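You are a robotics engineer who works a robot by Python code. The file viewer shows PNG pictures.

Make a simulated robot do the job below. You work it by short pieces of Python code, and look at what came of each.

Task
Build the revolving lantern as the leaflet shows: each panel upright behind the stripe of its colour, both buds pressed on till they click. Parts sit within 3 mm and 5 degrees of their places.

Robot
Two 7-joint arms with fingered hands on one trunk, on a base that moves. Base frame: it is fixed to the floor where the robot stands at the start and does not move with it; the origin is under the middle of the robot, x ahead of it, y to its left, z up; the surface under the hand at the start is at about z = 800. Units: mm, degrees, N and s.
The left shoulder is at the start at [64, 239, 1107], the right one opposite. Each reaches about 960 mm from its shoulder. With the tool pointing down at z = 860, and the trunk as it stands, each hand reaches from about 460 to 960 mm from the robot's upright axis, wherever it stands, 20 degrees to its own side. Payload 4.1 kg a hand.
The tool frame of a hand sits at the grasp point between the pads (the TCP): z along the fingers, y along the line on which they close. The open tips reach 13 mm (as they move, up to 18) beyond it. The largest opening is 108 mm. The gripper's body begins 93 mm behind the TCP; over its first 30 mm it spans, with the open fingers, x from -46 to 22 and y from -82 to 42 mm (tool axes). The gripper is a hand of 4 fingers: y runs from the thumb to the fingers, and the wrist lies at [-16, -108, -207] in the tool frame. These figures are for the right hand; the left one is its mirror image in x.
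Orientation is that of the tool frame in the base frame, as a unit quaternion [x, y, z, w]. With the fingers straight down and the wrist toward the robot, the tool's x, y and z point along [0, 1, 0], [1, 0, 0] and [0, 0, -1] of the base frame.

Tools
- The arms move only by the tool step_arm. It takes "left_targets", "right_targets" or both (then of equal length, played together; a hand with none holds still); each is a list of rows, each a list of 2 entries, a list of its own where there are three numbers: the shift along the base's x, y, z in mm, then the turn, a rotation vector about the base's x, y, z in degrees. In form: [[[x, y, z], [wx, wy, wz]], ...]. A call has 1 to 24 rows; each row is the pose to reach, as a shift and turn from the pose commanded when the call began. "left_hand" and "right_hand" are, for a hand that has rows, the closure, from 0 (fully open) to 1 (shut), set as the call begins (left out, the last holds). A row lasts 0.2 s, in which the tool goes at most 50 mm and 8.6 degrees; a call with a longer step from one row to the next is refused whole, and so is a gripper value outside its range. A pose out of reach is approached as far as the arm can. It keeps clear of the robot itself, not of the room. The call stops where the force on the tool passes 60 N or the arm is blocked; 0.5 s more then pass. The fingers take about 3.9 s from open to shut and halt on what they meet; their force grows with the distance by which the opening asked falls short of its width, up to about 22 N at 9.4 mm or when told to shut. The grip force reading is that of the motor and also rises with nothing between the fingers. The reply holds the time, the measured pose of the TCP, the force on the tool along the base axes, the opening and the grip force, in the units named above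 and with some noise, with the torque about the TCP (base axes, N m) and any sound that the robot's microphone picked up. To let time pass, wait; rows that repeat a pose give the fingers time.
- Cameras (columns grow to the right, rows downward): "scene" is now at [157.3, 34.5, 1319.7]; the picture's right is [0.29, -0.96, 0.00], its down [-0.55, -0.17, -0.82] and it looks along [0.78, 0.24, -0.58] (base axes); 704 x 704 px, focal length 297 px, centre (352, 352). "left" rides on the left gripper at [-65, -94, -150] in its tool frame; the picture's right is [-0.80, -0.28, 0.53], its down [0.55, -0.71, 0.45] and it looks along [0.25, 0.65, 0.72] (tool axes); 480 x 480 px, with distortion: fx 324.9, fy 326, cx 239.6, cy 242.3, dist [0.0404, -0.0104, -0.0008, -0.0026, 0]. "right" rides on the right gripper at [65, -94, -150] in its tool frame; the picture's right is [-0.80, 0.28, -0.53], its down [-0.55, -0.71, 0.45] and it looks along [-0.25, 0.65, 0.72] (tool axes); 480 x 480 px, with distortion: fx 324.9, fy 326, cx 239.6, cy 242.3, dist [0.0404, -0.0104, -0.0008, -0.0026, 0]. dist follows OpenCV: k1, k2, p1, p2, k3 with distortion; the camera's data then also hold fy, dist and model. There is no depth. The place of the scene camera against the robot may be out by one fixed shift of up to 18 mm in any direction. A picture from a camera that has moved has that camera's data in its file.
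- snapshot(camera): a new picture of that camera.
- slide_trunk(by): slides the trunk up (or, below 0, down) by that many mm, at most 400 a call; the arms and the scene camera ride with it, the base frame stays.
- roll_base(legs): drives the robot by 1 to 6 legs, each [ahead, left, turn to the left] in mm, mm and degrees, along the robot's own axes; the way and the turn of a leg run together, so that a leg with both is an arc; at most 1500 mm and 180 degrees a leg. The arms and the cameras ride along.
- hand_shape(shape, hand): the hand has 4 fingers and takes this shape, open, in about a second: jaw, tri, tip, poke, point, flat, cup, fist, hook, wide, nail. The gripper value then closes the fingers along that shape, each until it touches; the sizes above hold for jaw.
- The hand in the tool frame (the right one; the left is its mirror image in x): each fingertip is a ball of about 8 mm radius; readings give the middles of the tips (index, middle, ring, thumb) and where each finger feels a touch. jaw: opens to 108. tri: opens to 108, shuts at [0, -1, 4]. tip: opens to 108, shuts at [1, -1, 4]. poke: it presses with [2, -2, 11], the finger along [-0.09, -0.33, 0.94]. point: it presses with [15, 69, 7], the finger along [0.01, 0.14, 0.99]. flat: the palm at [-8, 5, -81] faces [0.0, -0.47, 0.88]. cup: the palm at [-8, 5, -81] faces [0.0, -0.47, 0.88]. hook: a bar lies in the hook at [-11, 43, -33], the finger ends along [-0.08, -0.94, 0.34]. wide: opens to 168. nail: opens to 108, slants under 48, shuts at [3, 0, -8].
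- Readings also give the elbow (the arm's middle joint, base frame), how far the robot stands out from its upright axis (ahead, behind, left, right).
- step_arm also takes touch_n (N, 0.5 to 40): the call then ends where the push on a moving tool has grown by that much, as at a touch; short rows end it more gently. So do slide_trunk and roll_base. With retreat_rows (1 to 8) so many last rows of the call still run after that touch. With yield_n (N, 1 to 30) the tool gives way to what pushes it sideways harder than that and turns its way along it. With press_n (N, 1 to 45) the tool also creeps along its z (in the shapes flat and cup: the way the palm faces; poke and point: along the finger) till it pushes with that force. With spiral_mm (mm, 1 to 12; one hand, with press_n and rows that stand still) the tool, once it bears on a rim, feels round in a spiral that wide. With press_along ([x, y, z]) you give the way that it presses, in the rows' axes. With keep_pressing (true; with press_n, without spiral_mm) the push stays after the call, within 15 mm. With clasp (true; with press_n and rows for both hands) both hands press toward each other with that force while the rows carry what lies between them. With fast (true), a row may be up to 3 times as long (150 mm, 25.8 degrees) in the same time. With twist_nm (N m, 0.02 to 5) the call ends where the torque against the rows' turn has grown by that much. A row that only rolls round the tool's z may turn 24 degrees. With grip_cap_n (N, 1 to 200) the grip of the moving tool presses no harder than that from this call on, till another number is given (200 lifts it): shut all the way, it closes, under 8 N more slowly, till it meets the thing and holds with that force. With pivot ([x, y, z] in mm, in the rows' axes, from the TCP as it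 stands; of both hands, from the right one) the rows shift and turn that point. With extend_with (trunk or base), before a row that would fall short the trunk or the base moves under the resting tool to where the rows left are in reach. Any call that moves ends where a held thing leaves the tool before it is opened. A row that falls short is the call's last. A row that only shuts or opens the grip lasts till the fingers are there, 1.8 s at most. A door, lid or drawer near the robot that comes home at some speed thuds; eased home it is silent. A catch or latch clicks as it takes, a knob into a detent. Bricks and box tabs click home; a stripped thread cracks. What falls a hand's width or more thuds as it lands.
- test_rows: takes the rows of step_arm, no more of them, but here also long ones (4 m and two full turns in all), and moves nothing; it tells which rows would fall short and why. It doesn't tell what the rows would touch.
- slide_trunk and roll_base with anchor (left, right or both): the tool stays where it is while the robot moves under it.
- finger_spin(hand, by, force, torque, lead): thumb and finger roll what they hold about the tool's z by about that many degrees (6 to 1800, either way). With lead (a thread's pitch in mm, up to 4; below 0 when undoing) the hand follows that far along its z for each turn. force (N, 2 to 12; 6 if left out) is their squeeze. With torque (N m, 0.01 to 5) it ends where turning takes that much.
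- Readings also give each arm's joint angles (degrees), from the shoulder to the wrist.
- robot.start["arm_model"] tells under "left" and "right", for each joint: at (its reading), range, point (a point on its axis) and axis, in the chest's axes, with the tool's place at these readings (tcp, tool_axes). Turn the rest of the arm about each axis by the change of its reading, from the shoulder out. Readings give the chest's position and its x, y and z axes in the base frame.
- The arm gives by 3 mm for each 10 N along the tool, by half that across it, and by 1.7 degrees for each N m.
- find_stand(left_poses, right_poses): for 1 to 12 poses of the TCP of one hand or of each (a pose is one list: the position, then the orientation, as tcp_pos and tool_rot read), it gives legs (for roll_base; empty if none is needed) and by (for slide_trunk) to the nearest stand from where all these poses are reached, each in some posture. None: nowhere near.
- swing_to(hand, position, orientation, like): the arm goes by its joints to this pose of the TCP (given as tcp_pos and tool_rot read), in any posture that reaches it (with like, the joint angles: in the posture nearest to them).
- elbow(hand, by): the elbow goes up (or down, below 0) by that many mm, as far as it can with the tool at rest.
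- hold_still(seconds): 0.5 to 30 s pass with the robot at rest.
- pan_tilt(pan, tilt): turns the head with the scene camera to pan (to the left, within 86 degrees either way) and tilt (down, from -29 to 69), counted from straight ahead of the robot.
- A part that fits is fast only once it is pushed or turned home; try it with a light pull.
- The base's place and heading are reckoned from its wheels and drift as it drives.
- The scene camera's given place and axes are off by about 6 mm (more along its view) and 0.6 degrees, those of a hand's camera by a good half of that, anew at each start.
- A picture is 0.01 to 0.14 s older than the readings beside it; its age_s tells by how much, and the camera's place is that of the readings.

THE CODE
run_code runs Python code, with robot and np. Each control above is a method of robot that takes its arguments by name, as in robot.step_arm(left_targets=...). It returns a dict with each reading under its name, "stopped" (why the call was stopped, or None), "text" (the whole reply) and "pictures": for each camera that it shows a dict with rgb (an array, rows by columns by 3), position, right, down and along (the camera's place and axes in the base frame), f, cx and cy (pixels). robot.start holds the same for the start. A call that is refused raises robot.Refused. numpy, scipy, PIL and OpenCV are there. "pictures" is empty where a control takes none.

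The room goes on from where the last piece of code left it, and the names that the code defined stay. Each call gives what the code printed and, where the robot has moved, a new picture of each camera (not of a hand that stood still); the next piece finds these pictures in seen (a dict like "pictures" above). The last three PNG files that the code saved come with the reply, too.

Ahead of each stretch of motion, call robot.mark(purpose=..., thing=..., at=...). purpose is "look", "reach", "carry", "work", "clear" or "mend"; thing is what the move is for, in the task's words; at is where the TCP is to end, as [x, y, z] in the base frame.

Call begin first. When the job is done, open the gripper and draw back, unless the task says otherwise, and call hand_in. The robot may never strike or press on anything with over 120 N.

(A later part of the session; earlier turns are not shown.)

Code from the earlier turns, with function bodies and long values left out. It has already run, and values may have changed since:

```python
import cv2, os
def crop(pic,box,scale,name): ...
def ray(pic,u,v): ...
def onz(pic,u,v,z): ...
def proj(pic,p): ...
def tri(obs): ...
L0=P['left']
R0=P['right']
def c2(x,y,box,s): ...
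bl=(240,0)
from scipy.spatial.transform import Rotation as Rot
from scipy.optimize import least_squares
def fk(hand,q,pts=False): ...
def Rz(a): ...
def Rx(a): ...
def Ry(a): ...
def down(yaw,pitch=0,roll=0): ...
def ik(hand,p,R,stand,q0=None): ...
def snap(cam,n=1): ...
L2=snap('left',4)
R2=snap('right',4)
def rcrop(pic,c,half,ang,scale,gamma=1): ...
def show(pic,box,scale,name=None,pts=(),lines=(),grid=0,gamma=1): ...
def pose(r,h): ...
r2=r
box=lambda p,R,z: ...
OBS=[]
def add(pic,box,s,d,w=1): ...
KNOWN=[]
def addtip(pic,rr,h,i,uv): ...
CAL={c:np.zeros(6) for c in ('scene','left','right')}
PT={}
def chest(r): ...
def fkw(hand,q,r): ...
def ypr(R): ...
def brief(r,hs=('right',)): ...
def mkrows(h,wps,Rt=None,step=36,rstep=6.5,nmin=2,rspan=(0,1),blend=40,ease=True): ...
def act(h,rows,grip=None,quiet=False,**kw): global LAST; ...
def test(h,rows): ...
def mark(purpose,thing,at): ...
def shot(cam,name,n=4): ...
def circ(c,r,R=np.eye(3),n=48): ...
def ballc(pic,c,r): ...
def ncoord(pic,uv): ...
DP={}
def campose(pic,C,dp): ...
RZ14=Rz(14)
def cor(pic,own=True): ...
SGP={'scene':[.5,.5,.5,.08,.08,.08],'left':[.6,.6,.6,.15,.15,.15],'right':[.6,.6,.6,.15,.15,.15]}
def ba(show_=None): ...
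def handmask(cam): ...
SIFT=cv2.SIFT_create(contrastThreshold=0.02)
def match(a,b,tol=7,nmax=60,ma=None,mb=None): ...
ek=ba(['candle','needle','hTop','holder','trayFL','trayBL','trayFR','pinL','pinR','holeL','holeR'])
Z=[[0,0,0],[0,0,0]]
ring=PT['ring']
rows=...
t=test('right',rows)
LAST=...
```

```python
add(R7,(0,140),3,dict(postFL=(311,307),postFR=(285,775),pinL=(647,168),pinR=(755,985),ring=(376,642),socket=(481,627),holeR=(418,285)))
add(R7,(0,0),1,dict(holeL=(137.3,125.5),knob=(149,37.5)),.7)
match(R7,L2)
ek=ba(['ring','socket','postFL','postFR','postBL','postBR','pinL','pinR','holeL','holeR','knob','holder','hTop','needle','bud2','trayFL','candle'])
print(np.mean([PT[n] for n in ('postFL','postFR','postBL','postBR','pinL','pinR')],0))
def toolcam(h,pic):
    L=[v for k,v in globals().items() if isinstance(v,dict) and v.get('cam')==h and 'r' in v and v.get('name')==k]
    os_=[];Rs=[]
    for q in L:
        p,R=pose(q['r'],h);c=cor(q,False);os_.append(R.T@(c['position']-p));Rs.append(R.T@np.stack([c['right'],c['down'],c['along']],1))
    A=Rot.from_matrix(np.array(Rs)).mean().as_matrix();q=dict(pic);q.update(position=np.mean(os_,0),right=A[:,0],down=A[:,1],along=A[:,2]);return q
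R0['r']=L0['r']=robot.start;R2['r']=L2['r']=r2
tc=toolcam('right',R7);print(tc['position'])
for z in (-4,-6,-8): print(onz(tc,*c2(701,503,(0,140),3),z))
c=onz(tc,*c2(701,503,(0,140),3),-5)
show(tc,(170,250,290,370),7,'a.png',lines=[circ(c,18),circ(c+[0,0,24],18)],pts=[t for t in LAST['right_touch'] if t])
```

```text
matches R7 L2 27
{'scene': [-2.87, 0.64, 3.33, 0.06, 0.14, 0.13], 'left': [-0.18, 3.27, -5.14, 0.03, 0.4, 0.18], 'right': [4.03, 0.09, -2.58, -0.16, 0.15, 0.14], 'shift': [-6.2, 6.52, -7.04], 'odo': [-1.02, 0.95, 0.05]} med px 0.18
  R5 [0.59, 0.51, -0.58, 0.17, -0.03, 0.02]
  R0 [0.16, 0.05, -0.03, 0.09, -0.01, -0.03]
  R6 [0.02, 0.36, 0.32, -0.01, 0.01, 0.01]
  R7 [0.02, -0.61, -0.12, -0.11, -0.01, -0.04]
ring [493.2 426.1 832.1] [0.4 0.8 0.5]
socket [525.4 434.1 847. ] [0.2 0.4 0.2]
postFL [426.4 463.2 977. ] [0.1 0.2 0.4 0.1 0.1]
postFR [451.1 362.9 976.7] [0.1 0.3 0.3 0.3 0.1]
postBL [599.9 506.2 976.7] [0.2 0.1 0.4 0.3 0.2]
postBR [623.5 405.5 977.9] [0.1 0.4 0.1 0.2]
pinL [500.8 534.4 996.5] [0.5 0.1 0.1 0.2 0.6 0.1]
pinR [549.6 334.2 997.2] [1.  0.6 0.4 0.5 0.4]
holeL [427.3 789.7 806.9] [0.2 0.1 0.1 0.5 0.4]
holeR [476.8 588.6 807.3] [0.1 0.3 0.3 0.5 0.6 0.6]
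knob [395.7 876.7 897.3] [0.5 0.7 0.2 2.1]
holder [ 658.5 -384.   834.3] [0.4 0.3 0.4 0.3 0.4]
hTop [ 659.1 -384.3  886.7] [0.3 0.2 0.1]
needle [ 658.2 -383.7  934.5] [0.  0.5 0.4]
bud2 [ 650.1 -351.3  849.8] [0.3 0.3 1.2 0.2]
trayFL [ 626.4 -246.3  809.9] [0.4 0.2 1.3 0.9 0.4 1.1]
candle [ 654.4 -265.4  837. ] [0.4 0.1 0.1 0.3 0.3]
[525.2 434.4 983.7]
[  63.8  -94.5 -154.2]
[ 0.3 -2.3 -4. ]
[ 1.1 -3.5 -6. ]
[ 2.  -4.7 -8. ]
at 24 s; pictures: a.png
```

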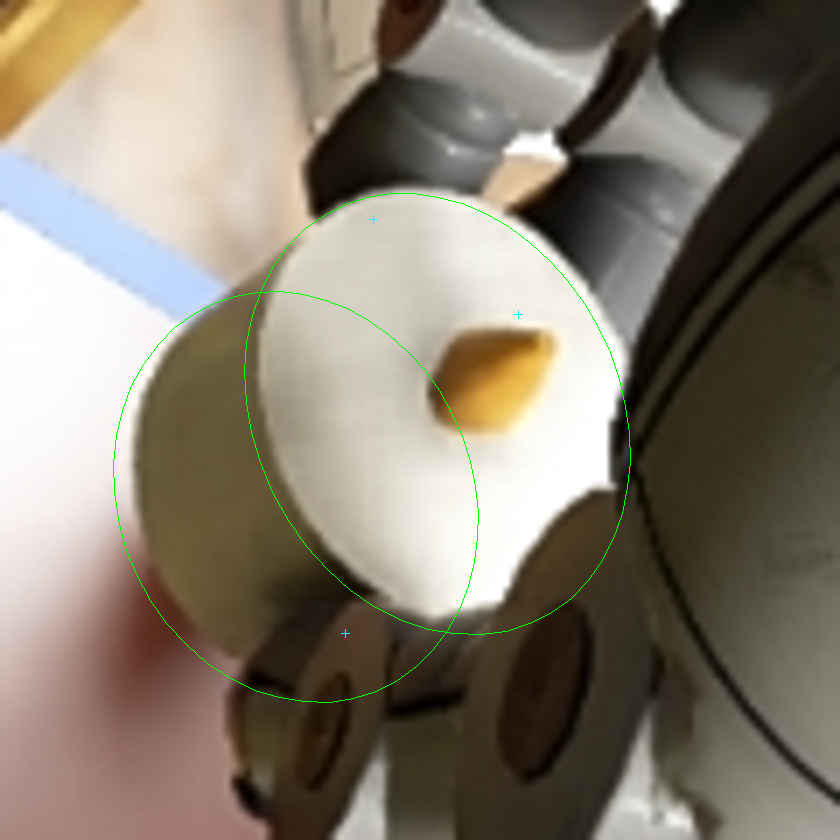

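```python
ct=np.array([0,-2.6,19.])
def tcp_for(target,R,off): return np.array(target,float)-R@off
ring=PT['ring']
r=act('right',mkrows('right',[tcp_for((ring[0],ring[1],868),down(81),ct)],down(81),step=25))
shot('right','R8');shot('scene','S8');shot('left','L8')
show(cor(R8),(0,140,400,480),3,'a.png',grid=20,pts=[PT[n] for n in ('ring','socket')])
show(cor(S8),(190,260,420,470),5,'b.png',grid=20)
```

```text
right t 26.5 p [491.6 427.6 888.7] ypr [81.1  0.1  0.3] F [0.1, 0.5, -1.0] T [-0.03, 0.04, -0.03] w 27.8 gf 7.9 stop None
   tips [[10.3, 19.9, 3.9], [-10.2, 18.9, 4.7], [-27.0, -5.2, -71.5], [-1.5, -25.7, 3.2]] q [78.9, 21.0, -69.8, 99.9, 63.6, -60.5, 30.0] chest z 1106.3
    right_touch : [[8.2, 13.9, 4.7], [-6.8, 13.9, 4.2], None, [0.2, -20.3, 3.1]]
    right joints allow a turn about the tool's z of : [140.0, -90.0]
at 26 s; pictures: scene, right, a.png, b.png
```

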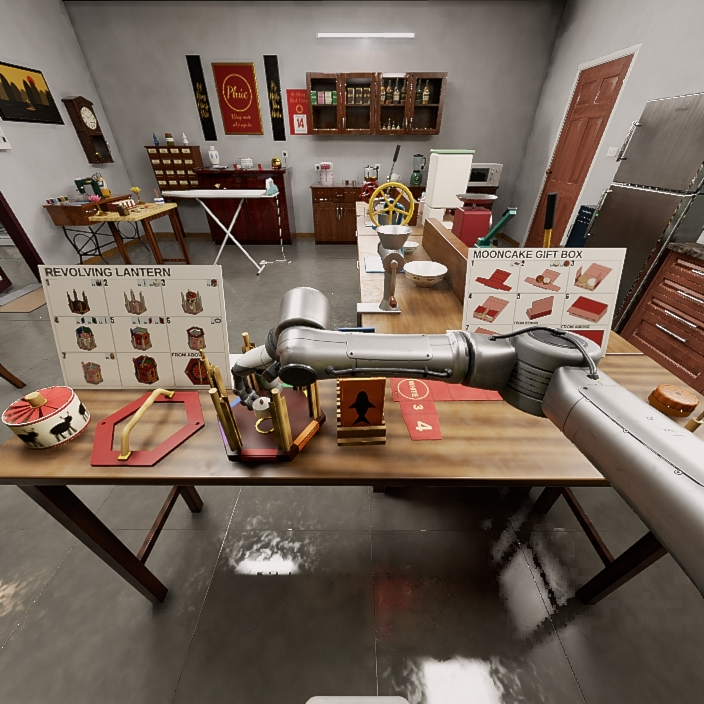

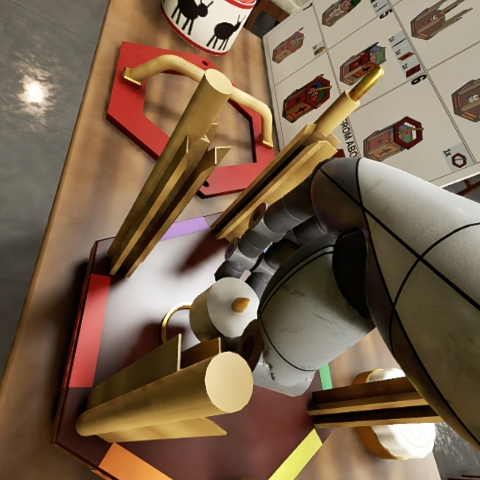

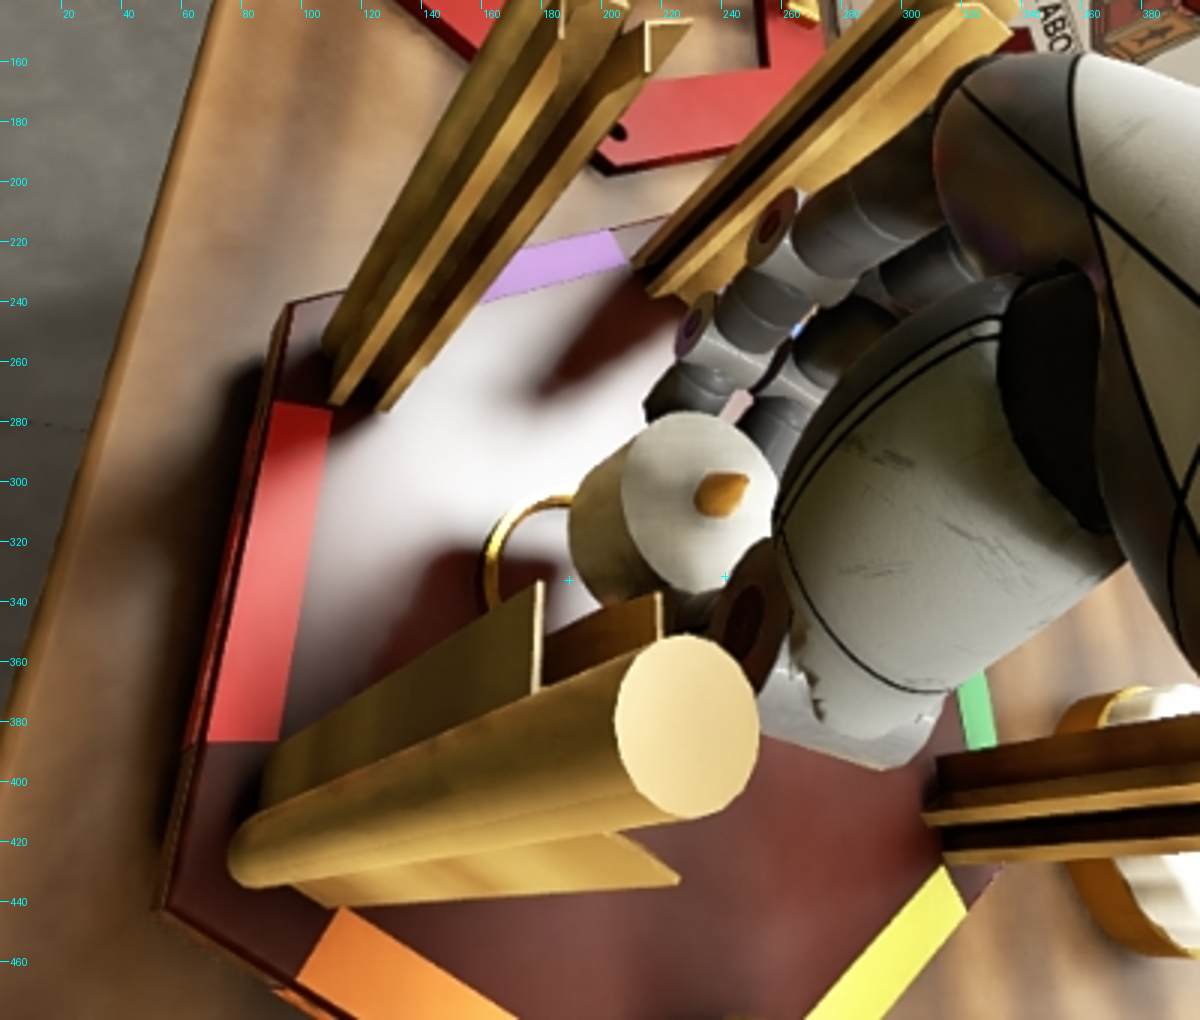

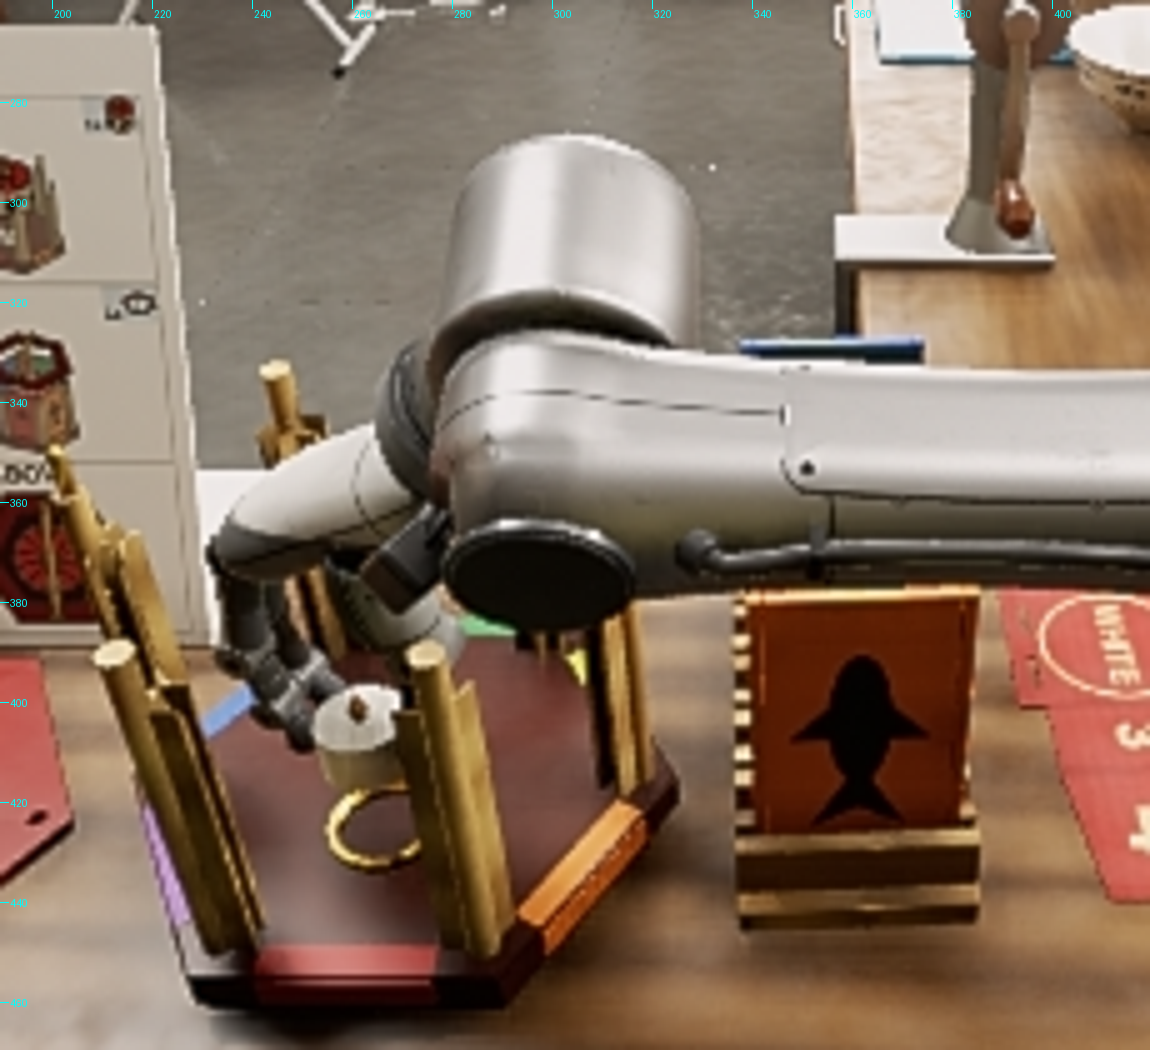

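```python
add(R8,(0,140),3,dict(postFR=(687,727),redA=(331,408),redB=(279,741),orA=(344,907),yelB=(945,866),purB=(631,263)))
add(R8,(0,0),1,dict(postFL=(218.5,81.5)),.7)
add(R7,(0,140),3,dict(redA=(199,549),redB=(178,771),orA=(226,861),orB=(418,951),yelB=(650,793),purB=(418,401)))
add(L0,bl,3,dict(redA=(543,971),redB=(683,845),yelB=(398,591),purB=(287,940)))
match(R7,R8)
ek=ba(['ring','socket','postFL','postFR','pinL','pinR','redA','redB','orA','yelB','purB'])
ring=PT['ring']
pts=np.array([onz(cor(R8),*c2(*a,(0,140),3),ring[2]) for a in [(565,500),(520,516),(497,550),(491,580),(494,600)]])
print(np.linalg.norm(pts-ring,axis=1))
pts=np.array([onz(cor(R7),*c2(*a,(0,140),3),ring[2]) for a in [(314,648),(436,638),(380,581),(372,704)]])
print(np.linalg.norm(pts-ring,axis=1))
def wristlow(h,r):
    t,R,ps,ax=fkw(h,r[h+'_joint angles'],r);p,R_=pose(r,h);ps=ps+(p-t)
    a=ax[5]*(-1 if h=='right' else 1);c=ps[5]+103*a
    print('disk centre',c,'lowest z %.0f'%(c[2]-34*np.sqrt(1-a[2]**2)),'forearm',ps[4],'elbow',ps[3])
wristlow('right',LAST)
tc=toolcam('right',R8);c8=cor(R8)
def tool_from(pic):
    tc=toolcam(pic['cam'],pic);c=cor(pic)
    A=np.stack([c['right'],c['down'],c['along']],1);B=np.stack([tc['right'],tc['down'],tc['along']],1)
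    R=A@B.T;return c['position']-R@tc['position'],R
p,R=tool_from(R8);print(p,ypr(R),'candle bottom',p+R@ct)
print('candle top by scene+hand',tri([(c8,*c2(701,503,(0,140),3)),(cor(S8),*c2(364,718,(190,260),5))]))
```

```text
matches R7 R8 58
{'scene': [-2.86, 0.98, 2.83, 0.14, 0.16, 0.14], 'left': [-0.08, 3.58, -4.48, 0.1, 0.37, 0.17], 'right': [4.04, -0.04, -2.65, -0.17, 0.14, 0.2], 'shift': [-6.1, 6.75, -7.79], 'odo': [-1.05, 0.97, 0.06]} med px 0.18
  R0 [0.18, 0.06, -0.02, 0.09, -0.04, -0.02]
  R6 [0.01, 0.39, 0.31, -0.01, 0.01, 0.01]
  R7 [0.35, -0.54, -0.18, -0.1, -0.02, -0.01]
  R8 [-0.49, -0.12, 0.08, -0.04, 0.05, -0.03]
ring [493.4 426.4 832.1] [0.2 0.8 0.4]
socket [525.7 434.4 847.1] [0.3 0.4 0.1]
postFL [426.8 463.6 976.5] [0.2 0.5 0.3 0.1 0.3 0.3]
postFR [451.4 363.1 976.2] [0.2 0.6 0.2 0.3 0.3 0.2]
pinL [501.  534.6 996.5] [0.5 0.  0.1 0.2 0.6 0.1]
pinR [550.  334.4 996.9] [1.  0.7 0.4 0.5 0.3]
redA [429.1 445.8 827.5] [0.2 0.3 0.7]
redB [445.9 379.8 827.4] [0.5 0.6 1.1]
orA [467.7 357.3 827.6] [0.  0.1]
yelB [612.8 392.8 825.8] [0.2 0.1 0.4]
purB [487.7 523.1 827.1] [0.6 0.6 0.2]
[18.9 19.4 19.7 20.1 19.9]
[20.4 21.7 21.2 20.7]
disk centre [ 396.5  291.3 1064.6] lowest z 1032 forearm [ 495.9   86.6 1061.8] elbow [ 496.6  -23.7 1060. ]
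[492.9 427.7 887.1] [80.9  0.1  0.3] candle bottom [492.4 425.1 868.1]
candle top by scene+hand (array([490.6, 422.3, 894.8]), [1.1, 1.1])
at 26 s; pictures: none, as the robot has not moved
```

```python
def fitcirc(data,x0,fixr=None,fixz=None):
    def f(x):
        res=[]
        for pic,uvs in data:
            for uv in uvs:
                q=onz(pic,*uv,x[2]);res.append((np.linalg.norm(q-x[:3])-x[3])*300/np.linalg.norm(q-pic['position']))
        if fixr: res.append(10*(x[3]-fixr))
        if fixz is not None: res.append(10*(x[2]-fixz))
        return res
    s=least_squares(f,x0);return s.x,np.std(s.fun)
data=[(cor(R8),[c2(*a,(0,140),3) for a in [(565,500),(520,516),(497,550),(491,580),(494,600)]]),(cor(R7),[c2(*a,(0,140),3) for a in [(314,648),(436,638),(380,581),(372,704)]]),
(cor(L0),[c2(*a,bl,3) for a in [(424,810),(541,803),(485,761),(478,855)]]),(cor(S8),[c2(*a,(190,260),5) for a in [(329,828),(380,790),(380,866)]])]
x,e=fitcirc(data,[493,426,830,21]);print(x,e)
show(cor(R8),(140,270,260,380),7,'a.png',lines=[circ(x[:3],x[3])])
show(cor(R7),(90,315,180,390),9,'b.png',lines=[circ(x[:3],x[3]),circ(PT['socket'],8),circ(PT['socket'],4)])
```

```text
[495.8 427.  827.5  21. ] 0.6321255241555305
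at 26 s; pictures: a.png, b.png
```

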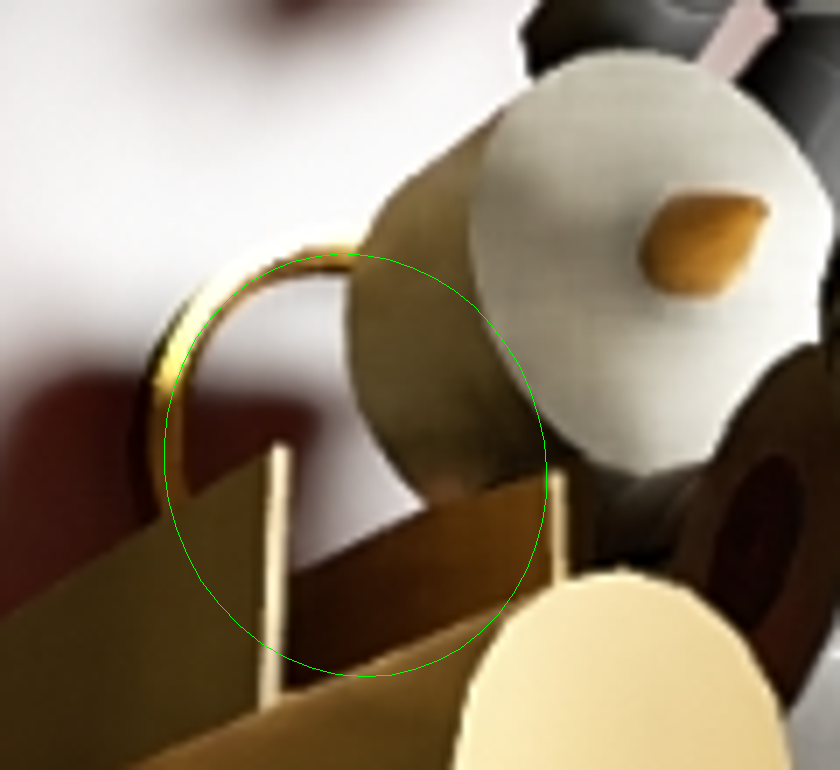

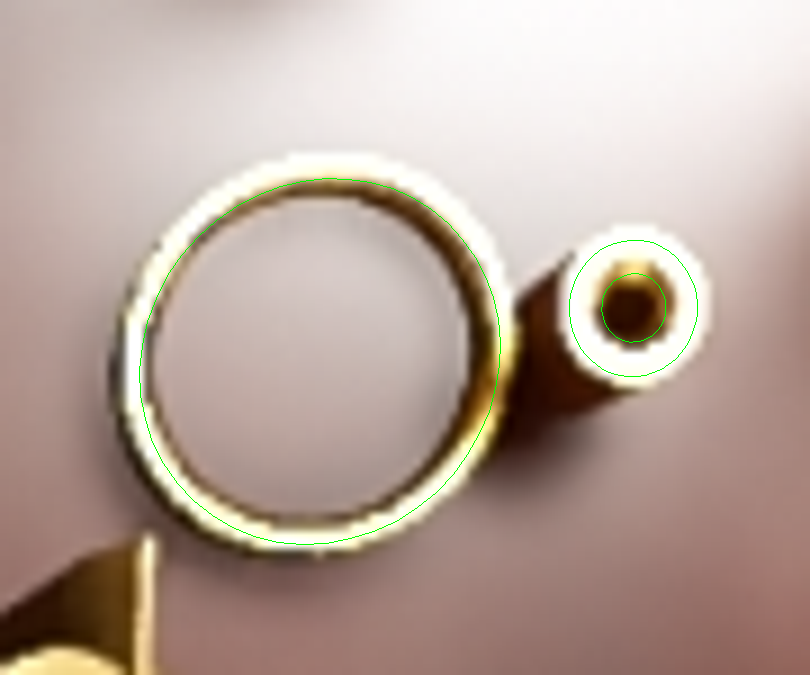

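```python
data[0]=(cor(R8),[c2(*a,(140,270),7) for a in [(340,256),(250,272),(190,330),(167,400),(165,470)]])
data[1]=(cor(R7),[c2(*a,(90,315),9) for a in [(130,365),(495,345),(325,174),(305,537)]])
x,e=fitcirc(data,[493,426,830,21]);print(x,e)
ringc=x[:3]
d=ringc-(p+R@ct);print('shift',d)
def lin(vs):
    return [[[float(a) for a in v],[0,0,0]] for v in vs]
if np.linalg.norm(d[:2])<5:
    dx,dy=d[:2]
    r=act('right',lin([(dx*.5,dy*.5,-5),(dx,dy,-10)]+[(dx,dy,-z) for z in (15,20,25,30,33,36,38,40,42,44,46)]),touch_n=3)
    shot('right','R9');shot('scene','S9')
    show(cor(R9),(140,240,300,390),6,'a.png',lines=[circ(ringc,x[3])])
    show(cor(S9),(230,380,310,450),12,'b.png',grid=20)
```

```text
[495.  426.9 828.1  21. ] 0.5868257906754789
shift [  2.6   1.8 -40.1]
right t 29.5 p [496.5 429.5 847. ] ypr [80.9  0.1  0.3] F [-0.9, 0.0, 0.8] T [-0.01, 0.0, -0.02] w 27.7 gf 7.5 stop stopped in row 12 (right hand): the force on the tool changed by as much as was asked; the commanded pose now lies on the row's line, as far along as the tool got
   tips [[10.3, 19.9, 3.9], [-10.2, 18.9, 4.7], [-27.0, -5.2, -71.5], [-1.5, -25.7, 3.2]] q [75.6, 19.6, -71.9, 97.7, 60.3, -58.1, 29.0] chest z 1106.3
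    right_touch : [[8.5, 15.2, 3.6], [-8.0, 13.5, 3.8], None, [0.4, -20.3, 2.9]]
    right joints allow a turn about the tool's z of : [130.0, -90.0]
    stopped in row 12 (right hand) : the force on the tool changed by as much as was asked; the commanded pose now lies on the row's line, as far along as the tool got
at 30 s; pictures: scene, right, a.png, b.png
```

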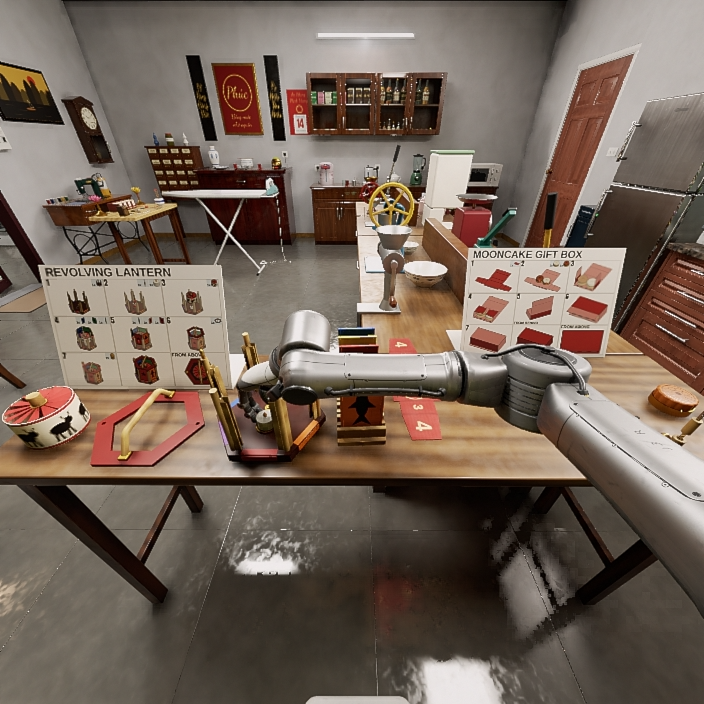

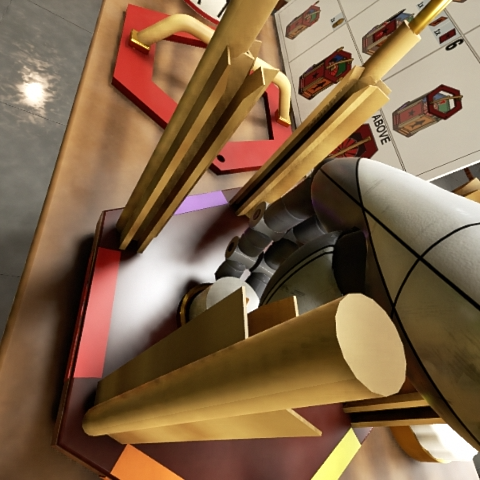

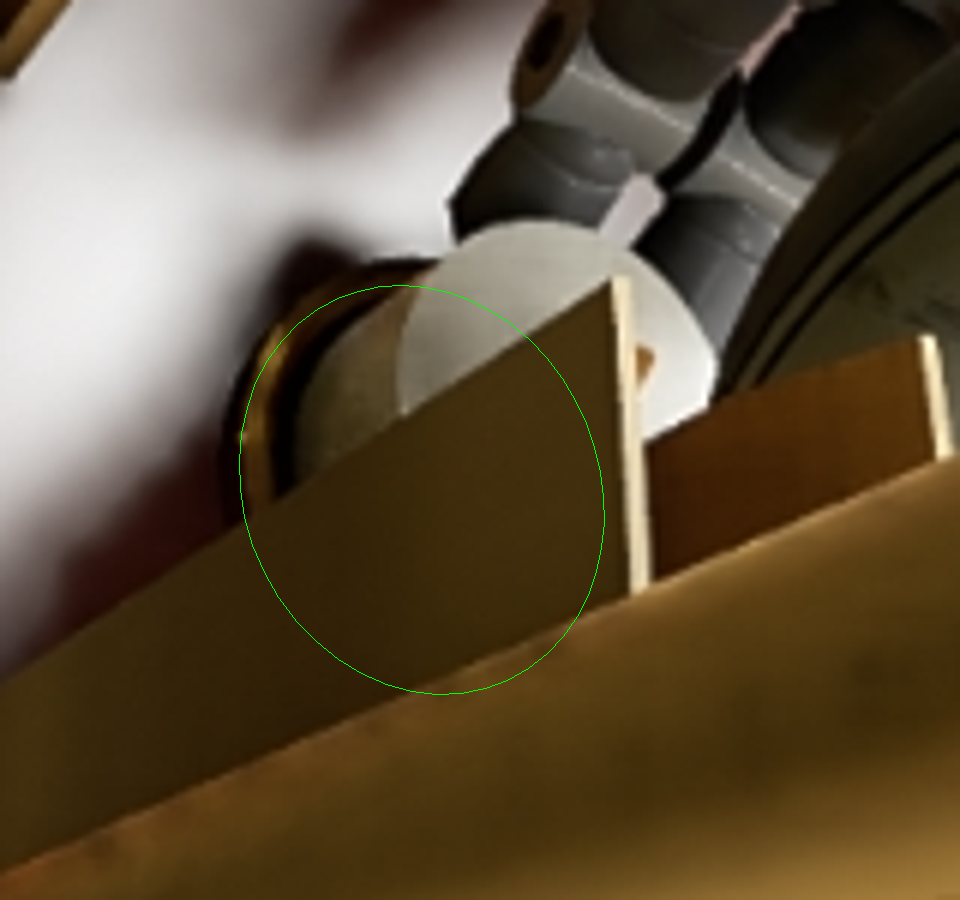

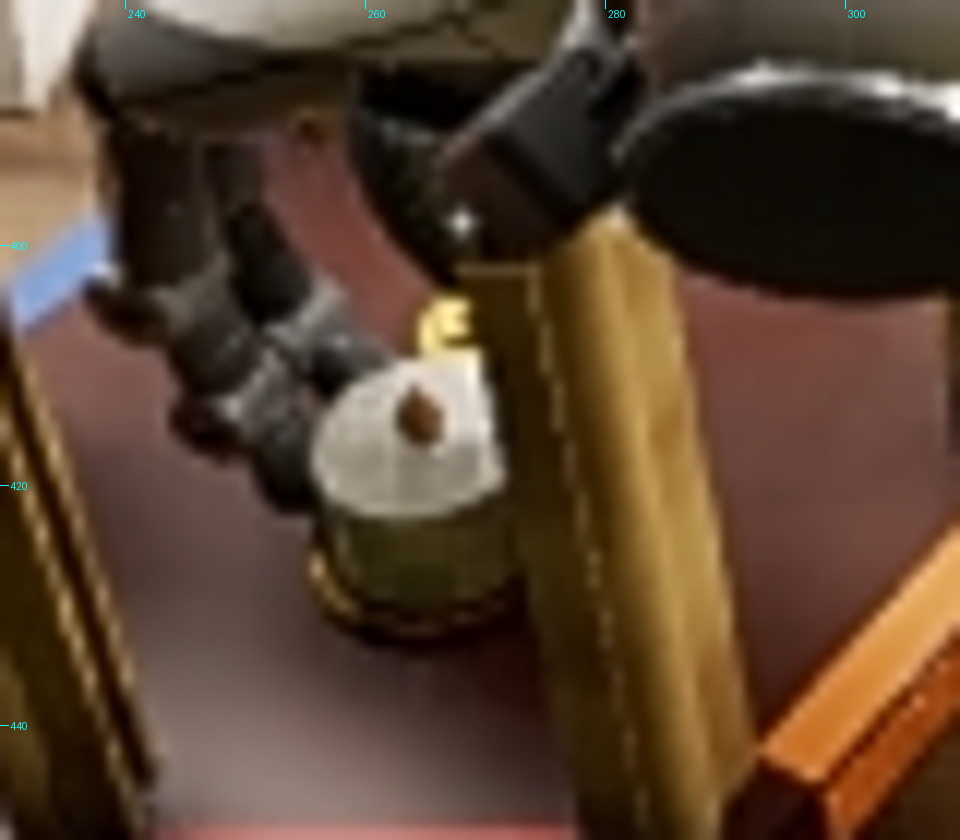

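```python
def brief(r,hs=('right',)):
    for h in hs:
        p,R=pose(r,h)
        print(h,'t',r['time_s'],'p',p,'ypr',ypr(R),'F',r[h+'_contact_force'],'T',r[h+'_ft_torque'],'w',r[h+'_gripper_width'],'gf',r[h+'_finger_force'],'stop',r['stopped'])
        print('   tips',r[h+'_fingertips'],'q',r[h+'_joint angles'],'chest z',r['chest position'][2])
    std=set(robot.start.keys())
    for k in r:
        if k not in std and 'joints allow' not in k and not k.startswith('stopped in'): print('   ',k,':',r[k])
def go(h,rows,grip=None,**kw):
    t=robot.test_rows(**{h+'_targets':rows})
    if 'every row is in reach' not in t: raise Exception(t['text'])
    return act(h,rows,grip,**kw)
mark("clear","candle",(496,429,1030))
r=act('right',[Z],grip=0.58)
mark("reach","spindle",(659,-384,879))
p,_=pose(LAST,'right')
rows=mkrows('right',[(p[0],p[1],1060),(590,20,1060),(652,-378,962)],down(-5),step=48,blend=75,rspan=(0.22,0.95));print(len(rows))
r=go('right',rows)
shot('right','R10');shot('scene','S10')
show(cor(R10),(80,220,320,440),5,'a.png',grid=20,pts=[PT[n] for n in ('holder','hTop','needle','bud2','trayFR','trayFL','trayBL')])
show(cor(S10),(230,380,310,450),12,'b.png',grid=20)
```

```text
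right t 31.0 p [497.  429.6 846.7] ypr [80.9  0.1  0.3] F [0.0, 0.5, 0.4] T [0.0, -0.01, -0.03] w 44.8 gf 0.1 stop None
   tips [[9.9, 29.1, 3.9], [-9.1, 31.3, 5.4], [-27.2, -8.2, -61.3], [-2.9, -30.5, 3.1]] q [75.6, 19.6, -71.9, 97.7, 60.3, -58.1, 28.9] chest z 1106.3
    left_mean force : [0.02, 0.01, -0.1]
    right_mean force : [-0.4, 0.0, 0.34]
23
right t 36.6 p [ 650.1 -378.2  960.8] ypr [-5.1 -0.  -0.2] F [0.2, -0.3, 0.2] T [0.0, 0.0, 0.01] w 44.8 gf 0.1 stop None
   tips [[9.9, 29.1, 3.9], [-9.1, 31.3, 5.4], [-27.2, -7.7, -60.5], [-2.9, -30.5, 3.1]] q [39.5, 113.0, -54.6, 113.0, 75.8, -41.2, 50.5] chest z 1106.3
at 37 s; pictures: scene, right, a.png, b.png
```

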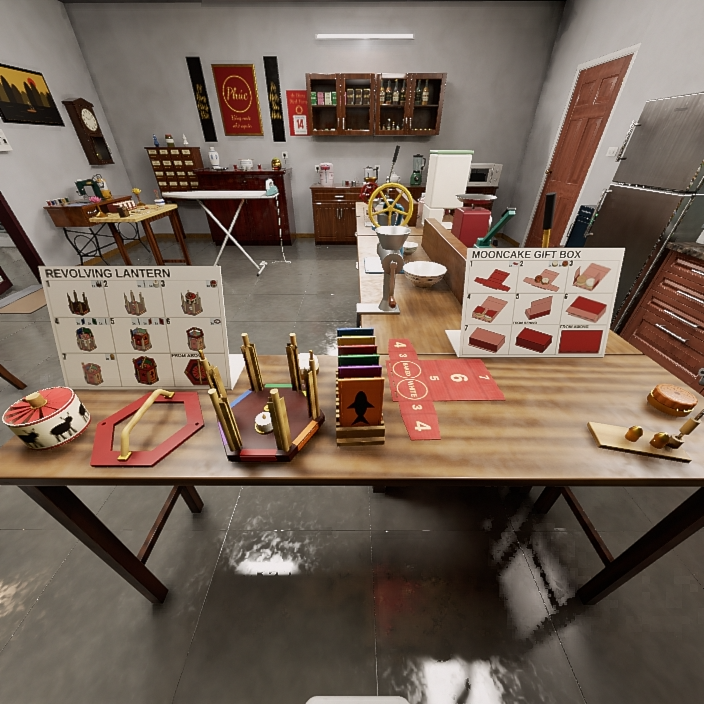

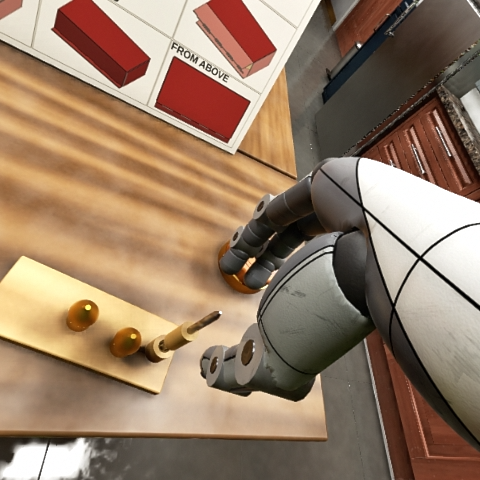

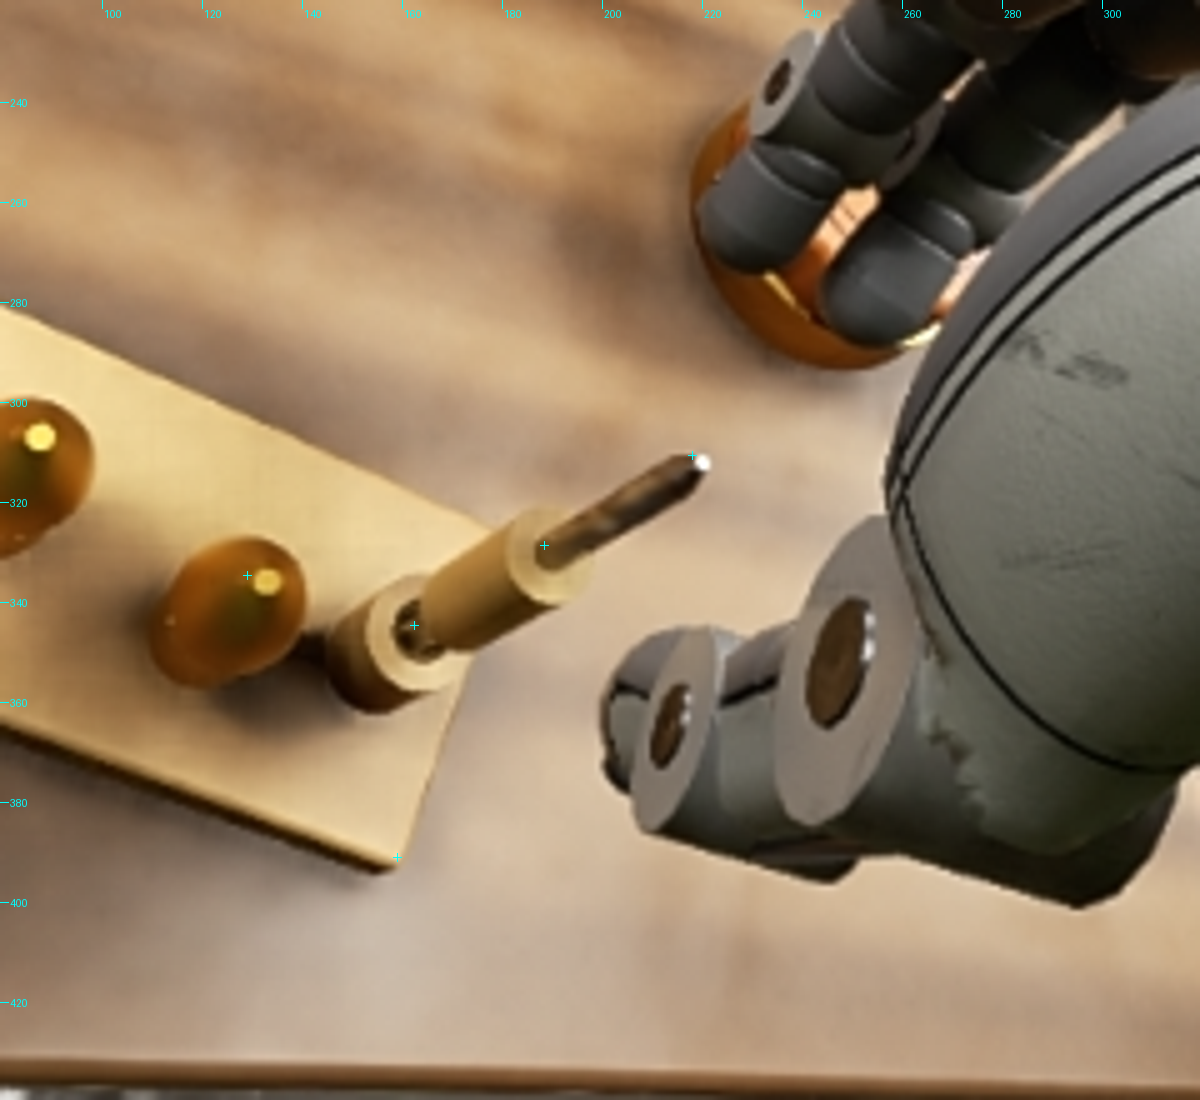

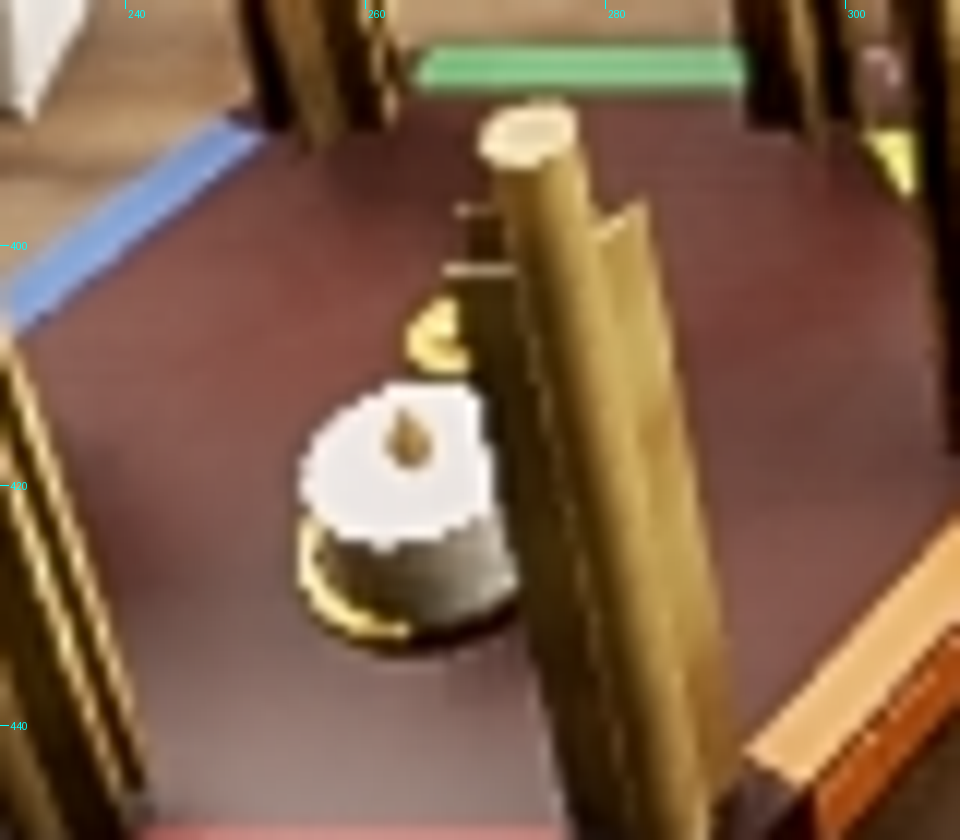

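```python
add(R10,(80,220),5,dict(needle=(702,463),hTop=(552,556),holder=(419,633),bud2=(267,582),bud1=(40,437),trayFR=(396,865)))
add(R10,(0,0),1,dict(trayBL=(22.5,255.5)),.7)
match(R4,R10);match(R5,R10)
ek=ba(['holder','hTop','needle','bud1','bud2','trayFR','trayBL','candle','socket'])
h=PT['hTop']
show(cor(R5),(290,350,440,440),8,'a.png',lines=[circ(h,8),circ(h-[0,0,34],8),circ(PT['holder'],10.5),circ(PT['holder'],5),circ(PT['holder']-[0,0,22],10.5),circ(PT['holder'],3)])
```

```text
matches R4 R10 30
matches R5 R10 42
{'scene': [-2.8, 1.05, 2.69, 0.17, 0.18, 0.15], 'left': [-0.11, 3.65, -4.47, 0.13, 0.37, 0.17], 'right': [3.85, -0.17, -2.79, -0.2, 0.18, 0.19], 'shift': [-6.37, 6.94, -7.88], 'odo': [-1.33, 1.03, 0.04]} med px 0.17
  R6 [-0.03, 0.28, 0.31, -0.04, 0.03, -0.04]
  R7 [0.32, -0.54, -0.17, -0.1, -0.01, -0.01]
  R8 [-0.45, -0.12, 0.07, -0.04, 0.06, -0.03]
  R10 [0.28, 0.18, -0.29, 0.06, -0.04, 0.12]
holder [ 658.  -384.3  834.4] [0.4 0.3 0.5 0.3 0.4 0.1]
hTop [ 658.9 -385.3  886.1] [0.3 0.1 0.3 0.4]
needle [ 658.4 -384.7  934. ] [0.1 0.5 0.4 0.1]
bud1 [ 658.4 -313.   847.8] [0.2 0.5 0.4 0.1]
bud2 [ 651.5 -353.9  847.7] [0.5 0.8 0.8 0.3 0.2]
trayFR [ 627.8 -401.8  811.6] [0.9 0.1 0.2 0.  0.1 0.3 0.3]
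trayBL [ 690.5 -248.3  810.5] [0.5 0.2 0.3 0.2 0.4 0.5 0.5]
candle [ 654.2 -265.6  836.9] [0.4 0.2 0.1 0.3 0.4]
socket [525.7 434.3 847.1] [0.3 0.4 0.1]
at 37 s; pictures: a.png
```

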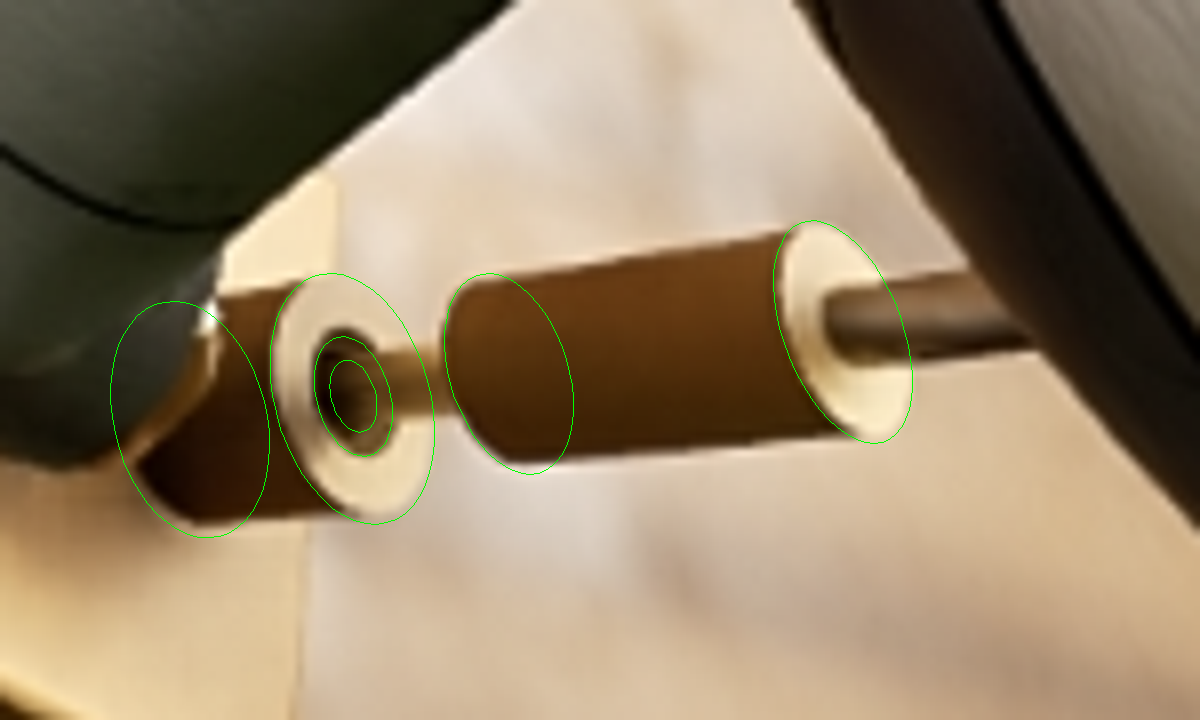

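```python
def mk2(h,pic,wps,Rt=None,**kw):
    # rows measured from the pose as the fitted picture gives it, blended with the reading
    p,R=tool_from(pic);p0,_=pose(LAST,h)
    return mkrows(h,[np.array(w,float)+(p0-p) for w in np.atleast_2d(wps)],Rt,**kw)
print(tool_from(R10)[0])
sp=np.array([658.6,-384.9,874.])
tg=tcp_for(sp,down(-5),[0,-1,4])
r=go('right',mk2('right',R10,[tg+[0,0,55],tg],down(-5),step=16,blend=12),grip=0.68)
shot('right','R11a')
r=act('right',[Z],grip=1,grip_cap_n=8)
shot('right','R11')
a=show(cor(R11a),(130,220,350,400),4,pts=[PT[n] for n in ('holder','hTop','needle')]);b=show(cor(R11),(130,220,350,400),4,pts=[PT[n] for n in ('holder','hTop','needle')])
a.save('a.png');b.save('b.png')
```

```text
[ 650.2 -378.4  961.7]
right t 38.5 p [ 660.6 -384.7  878. ] ypr [-5.1 -0.  -0.2] F [-0.9, 0.7, -0.7] T [-0.01, 0.0, -0.02] w 34.6 gf 0.1 stop None
   tips [[8.2, 25.6, 3.3], [-9.0, 24.2, 3.4], [-27.2, -7.7, -60.5], [-2.3, -24.7, 2.2]] q [33.3, 106.9, -58.6, 109.9, 62.6, -34.2, 58.7] chest z 1106.4
right t 40.4 p [ 660.6 -384.6  878.2] ypr [-5.1  0.1 -0.1] F [-0.1, 0.1, 0.4] T [0.02, 0.02, -0.01] w 7.0 gf 7.4 stop None
   tips [[8.9, 13.4, 4.0], [-8.7, 8.2, 3.8], [-27.7, -8.3, -64.3], [1.5, -11.5, 2.9]] q [33.3, 106.9, -58.6, 109.9, 62.6, -34.2, 58.8] chest z 1106.3
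    left_mean force : [-0.03, -0.02, 0.1]
    right_mean force : [-0.05, 0.11, 0.04]
    right_touch : [[6.0, 6.7, 4.2], [-4.4, 5.6, 4.7], None, [1.1, -5.7, 2.8]]
at 40 s; pictures: scene, right, a.png, b.png
```

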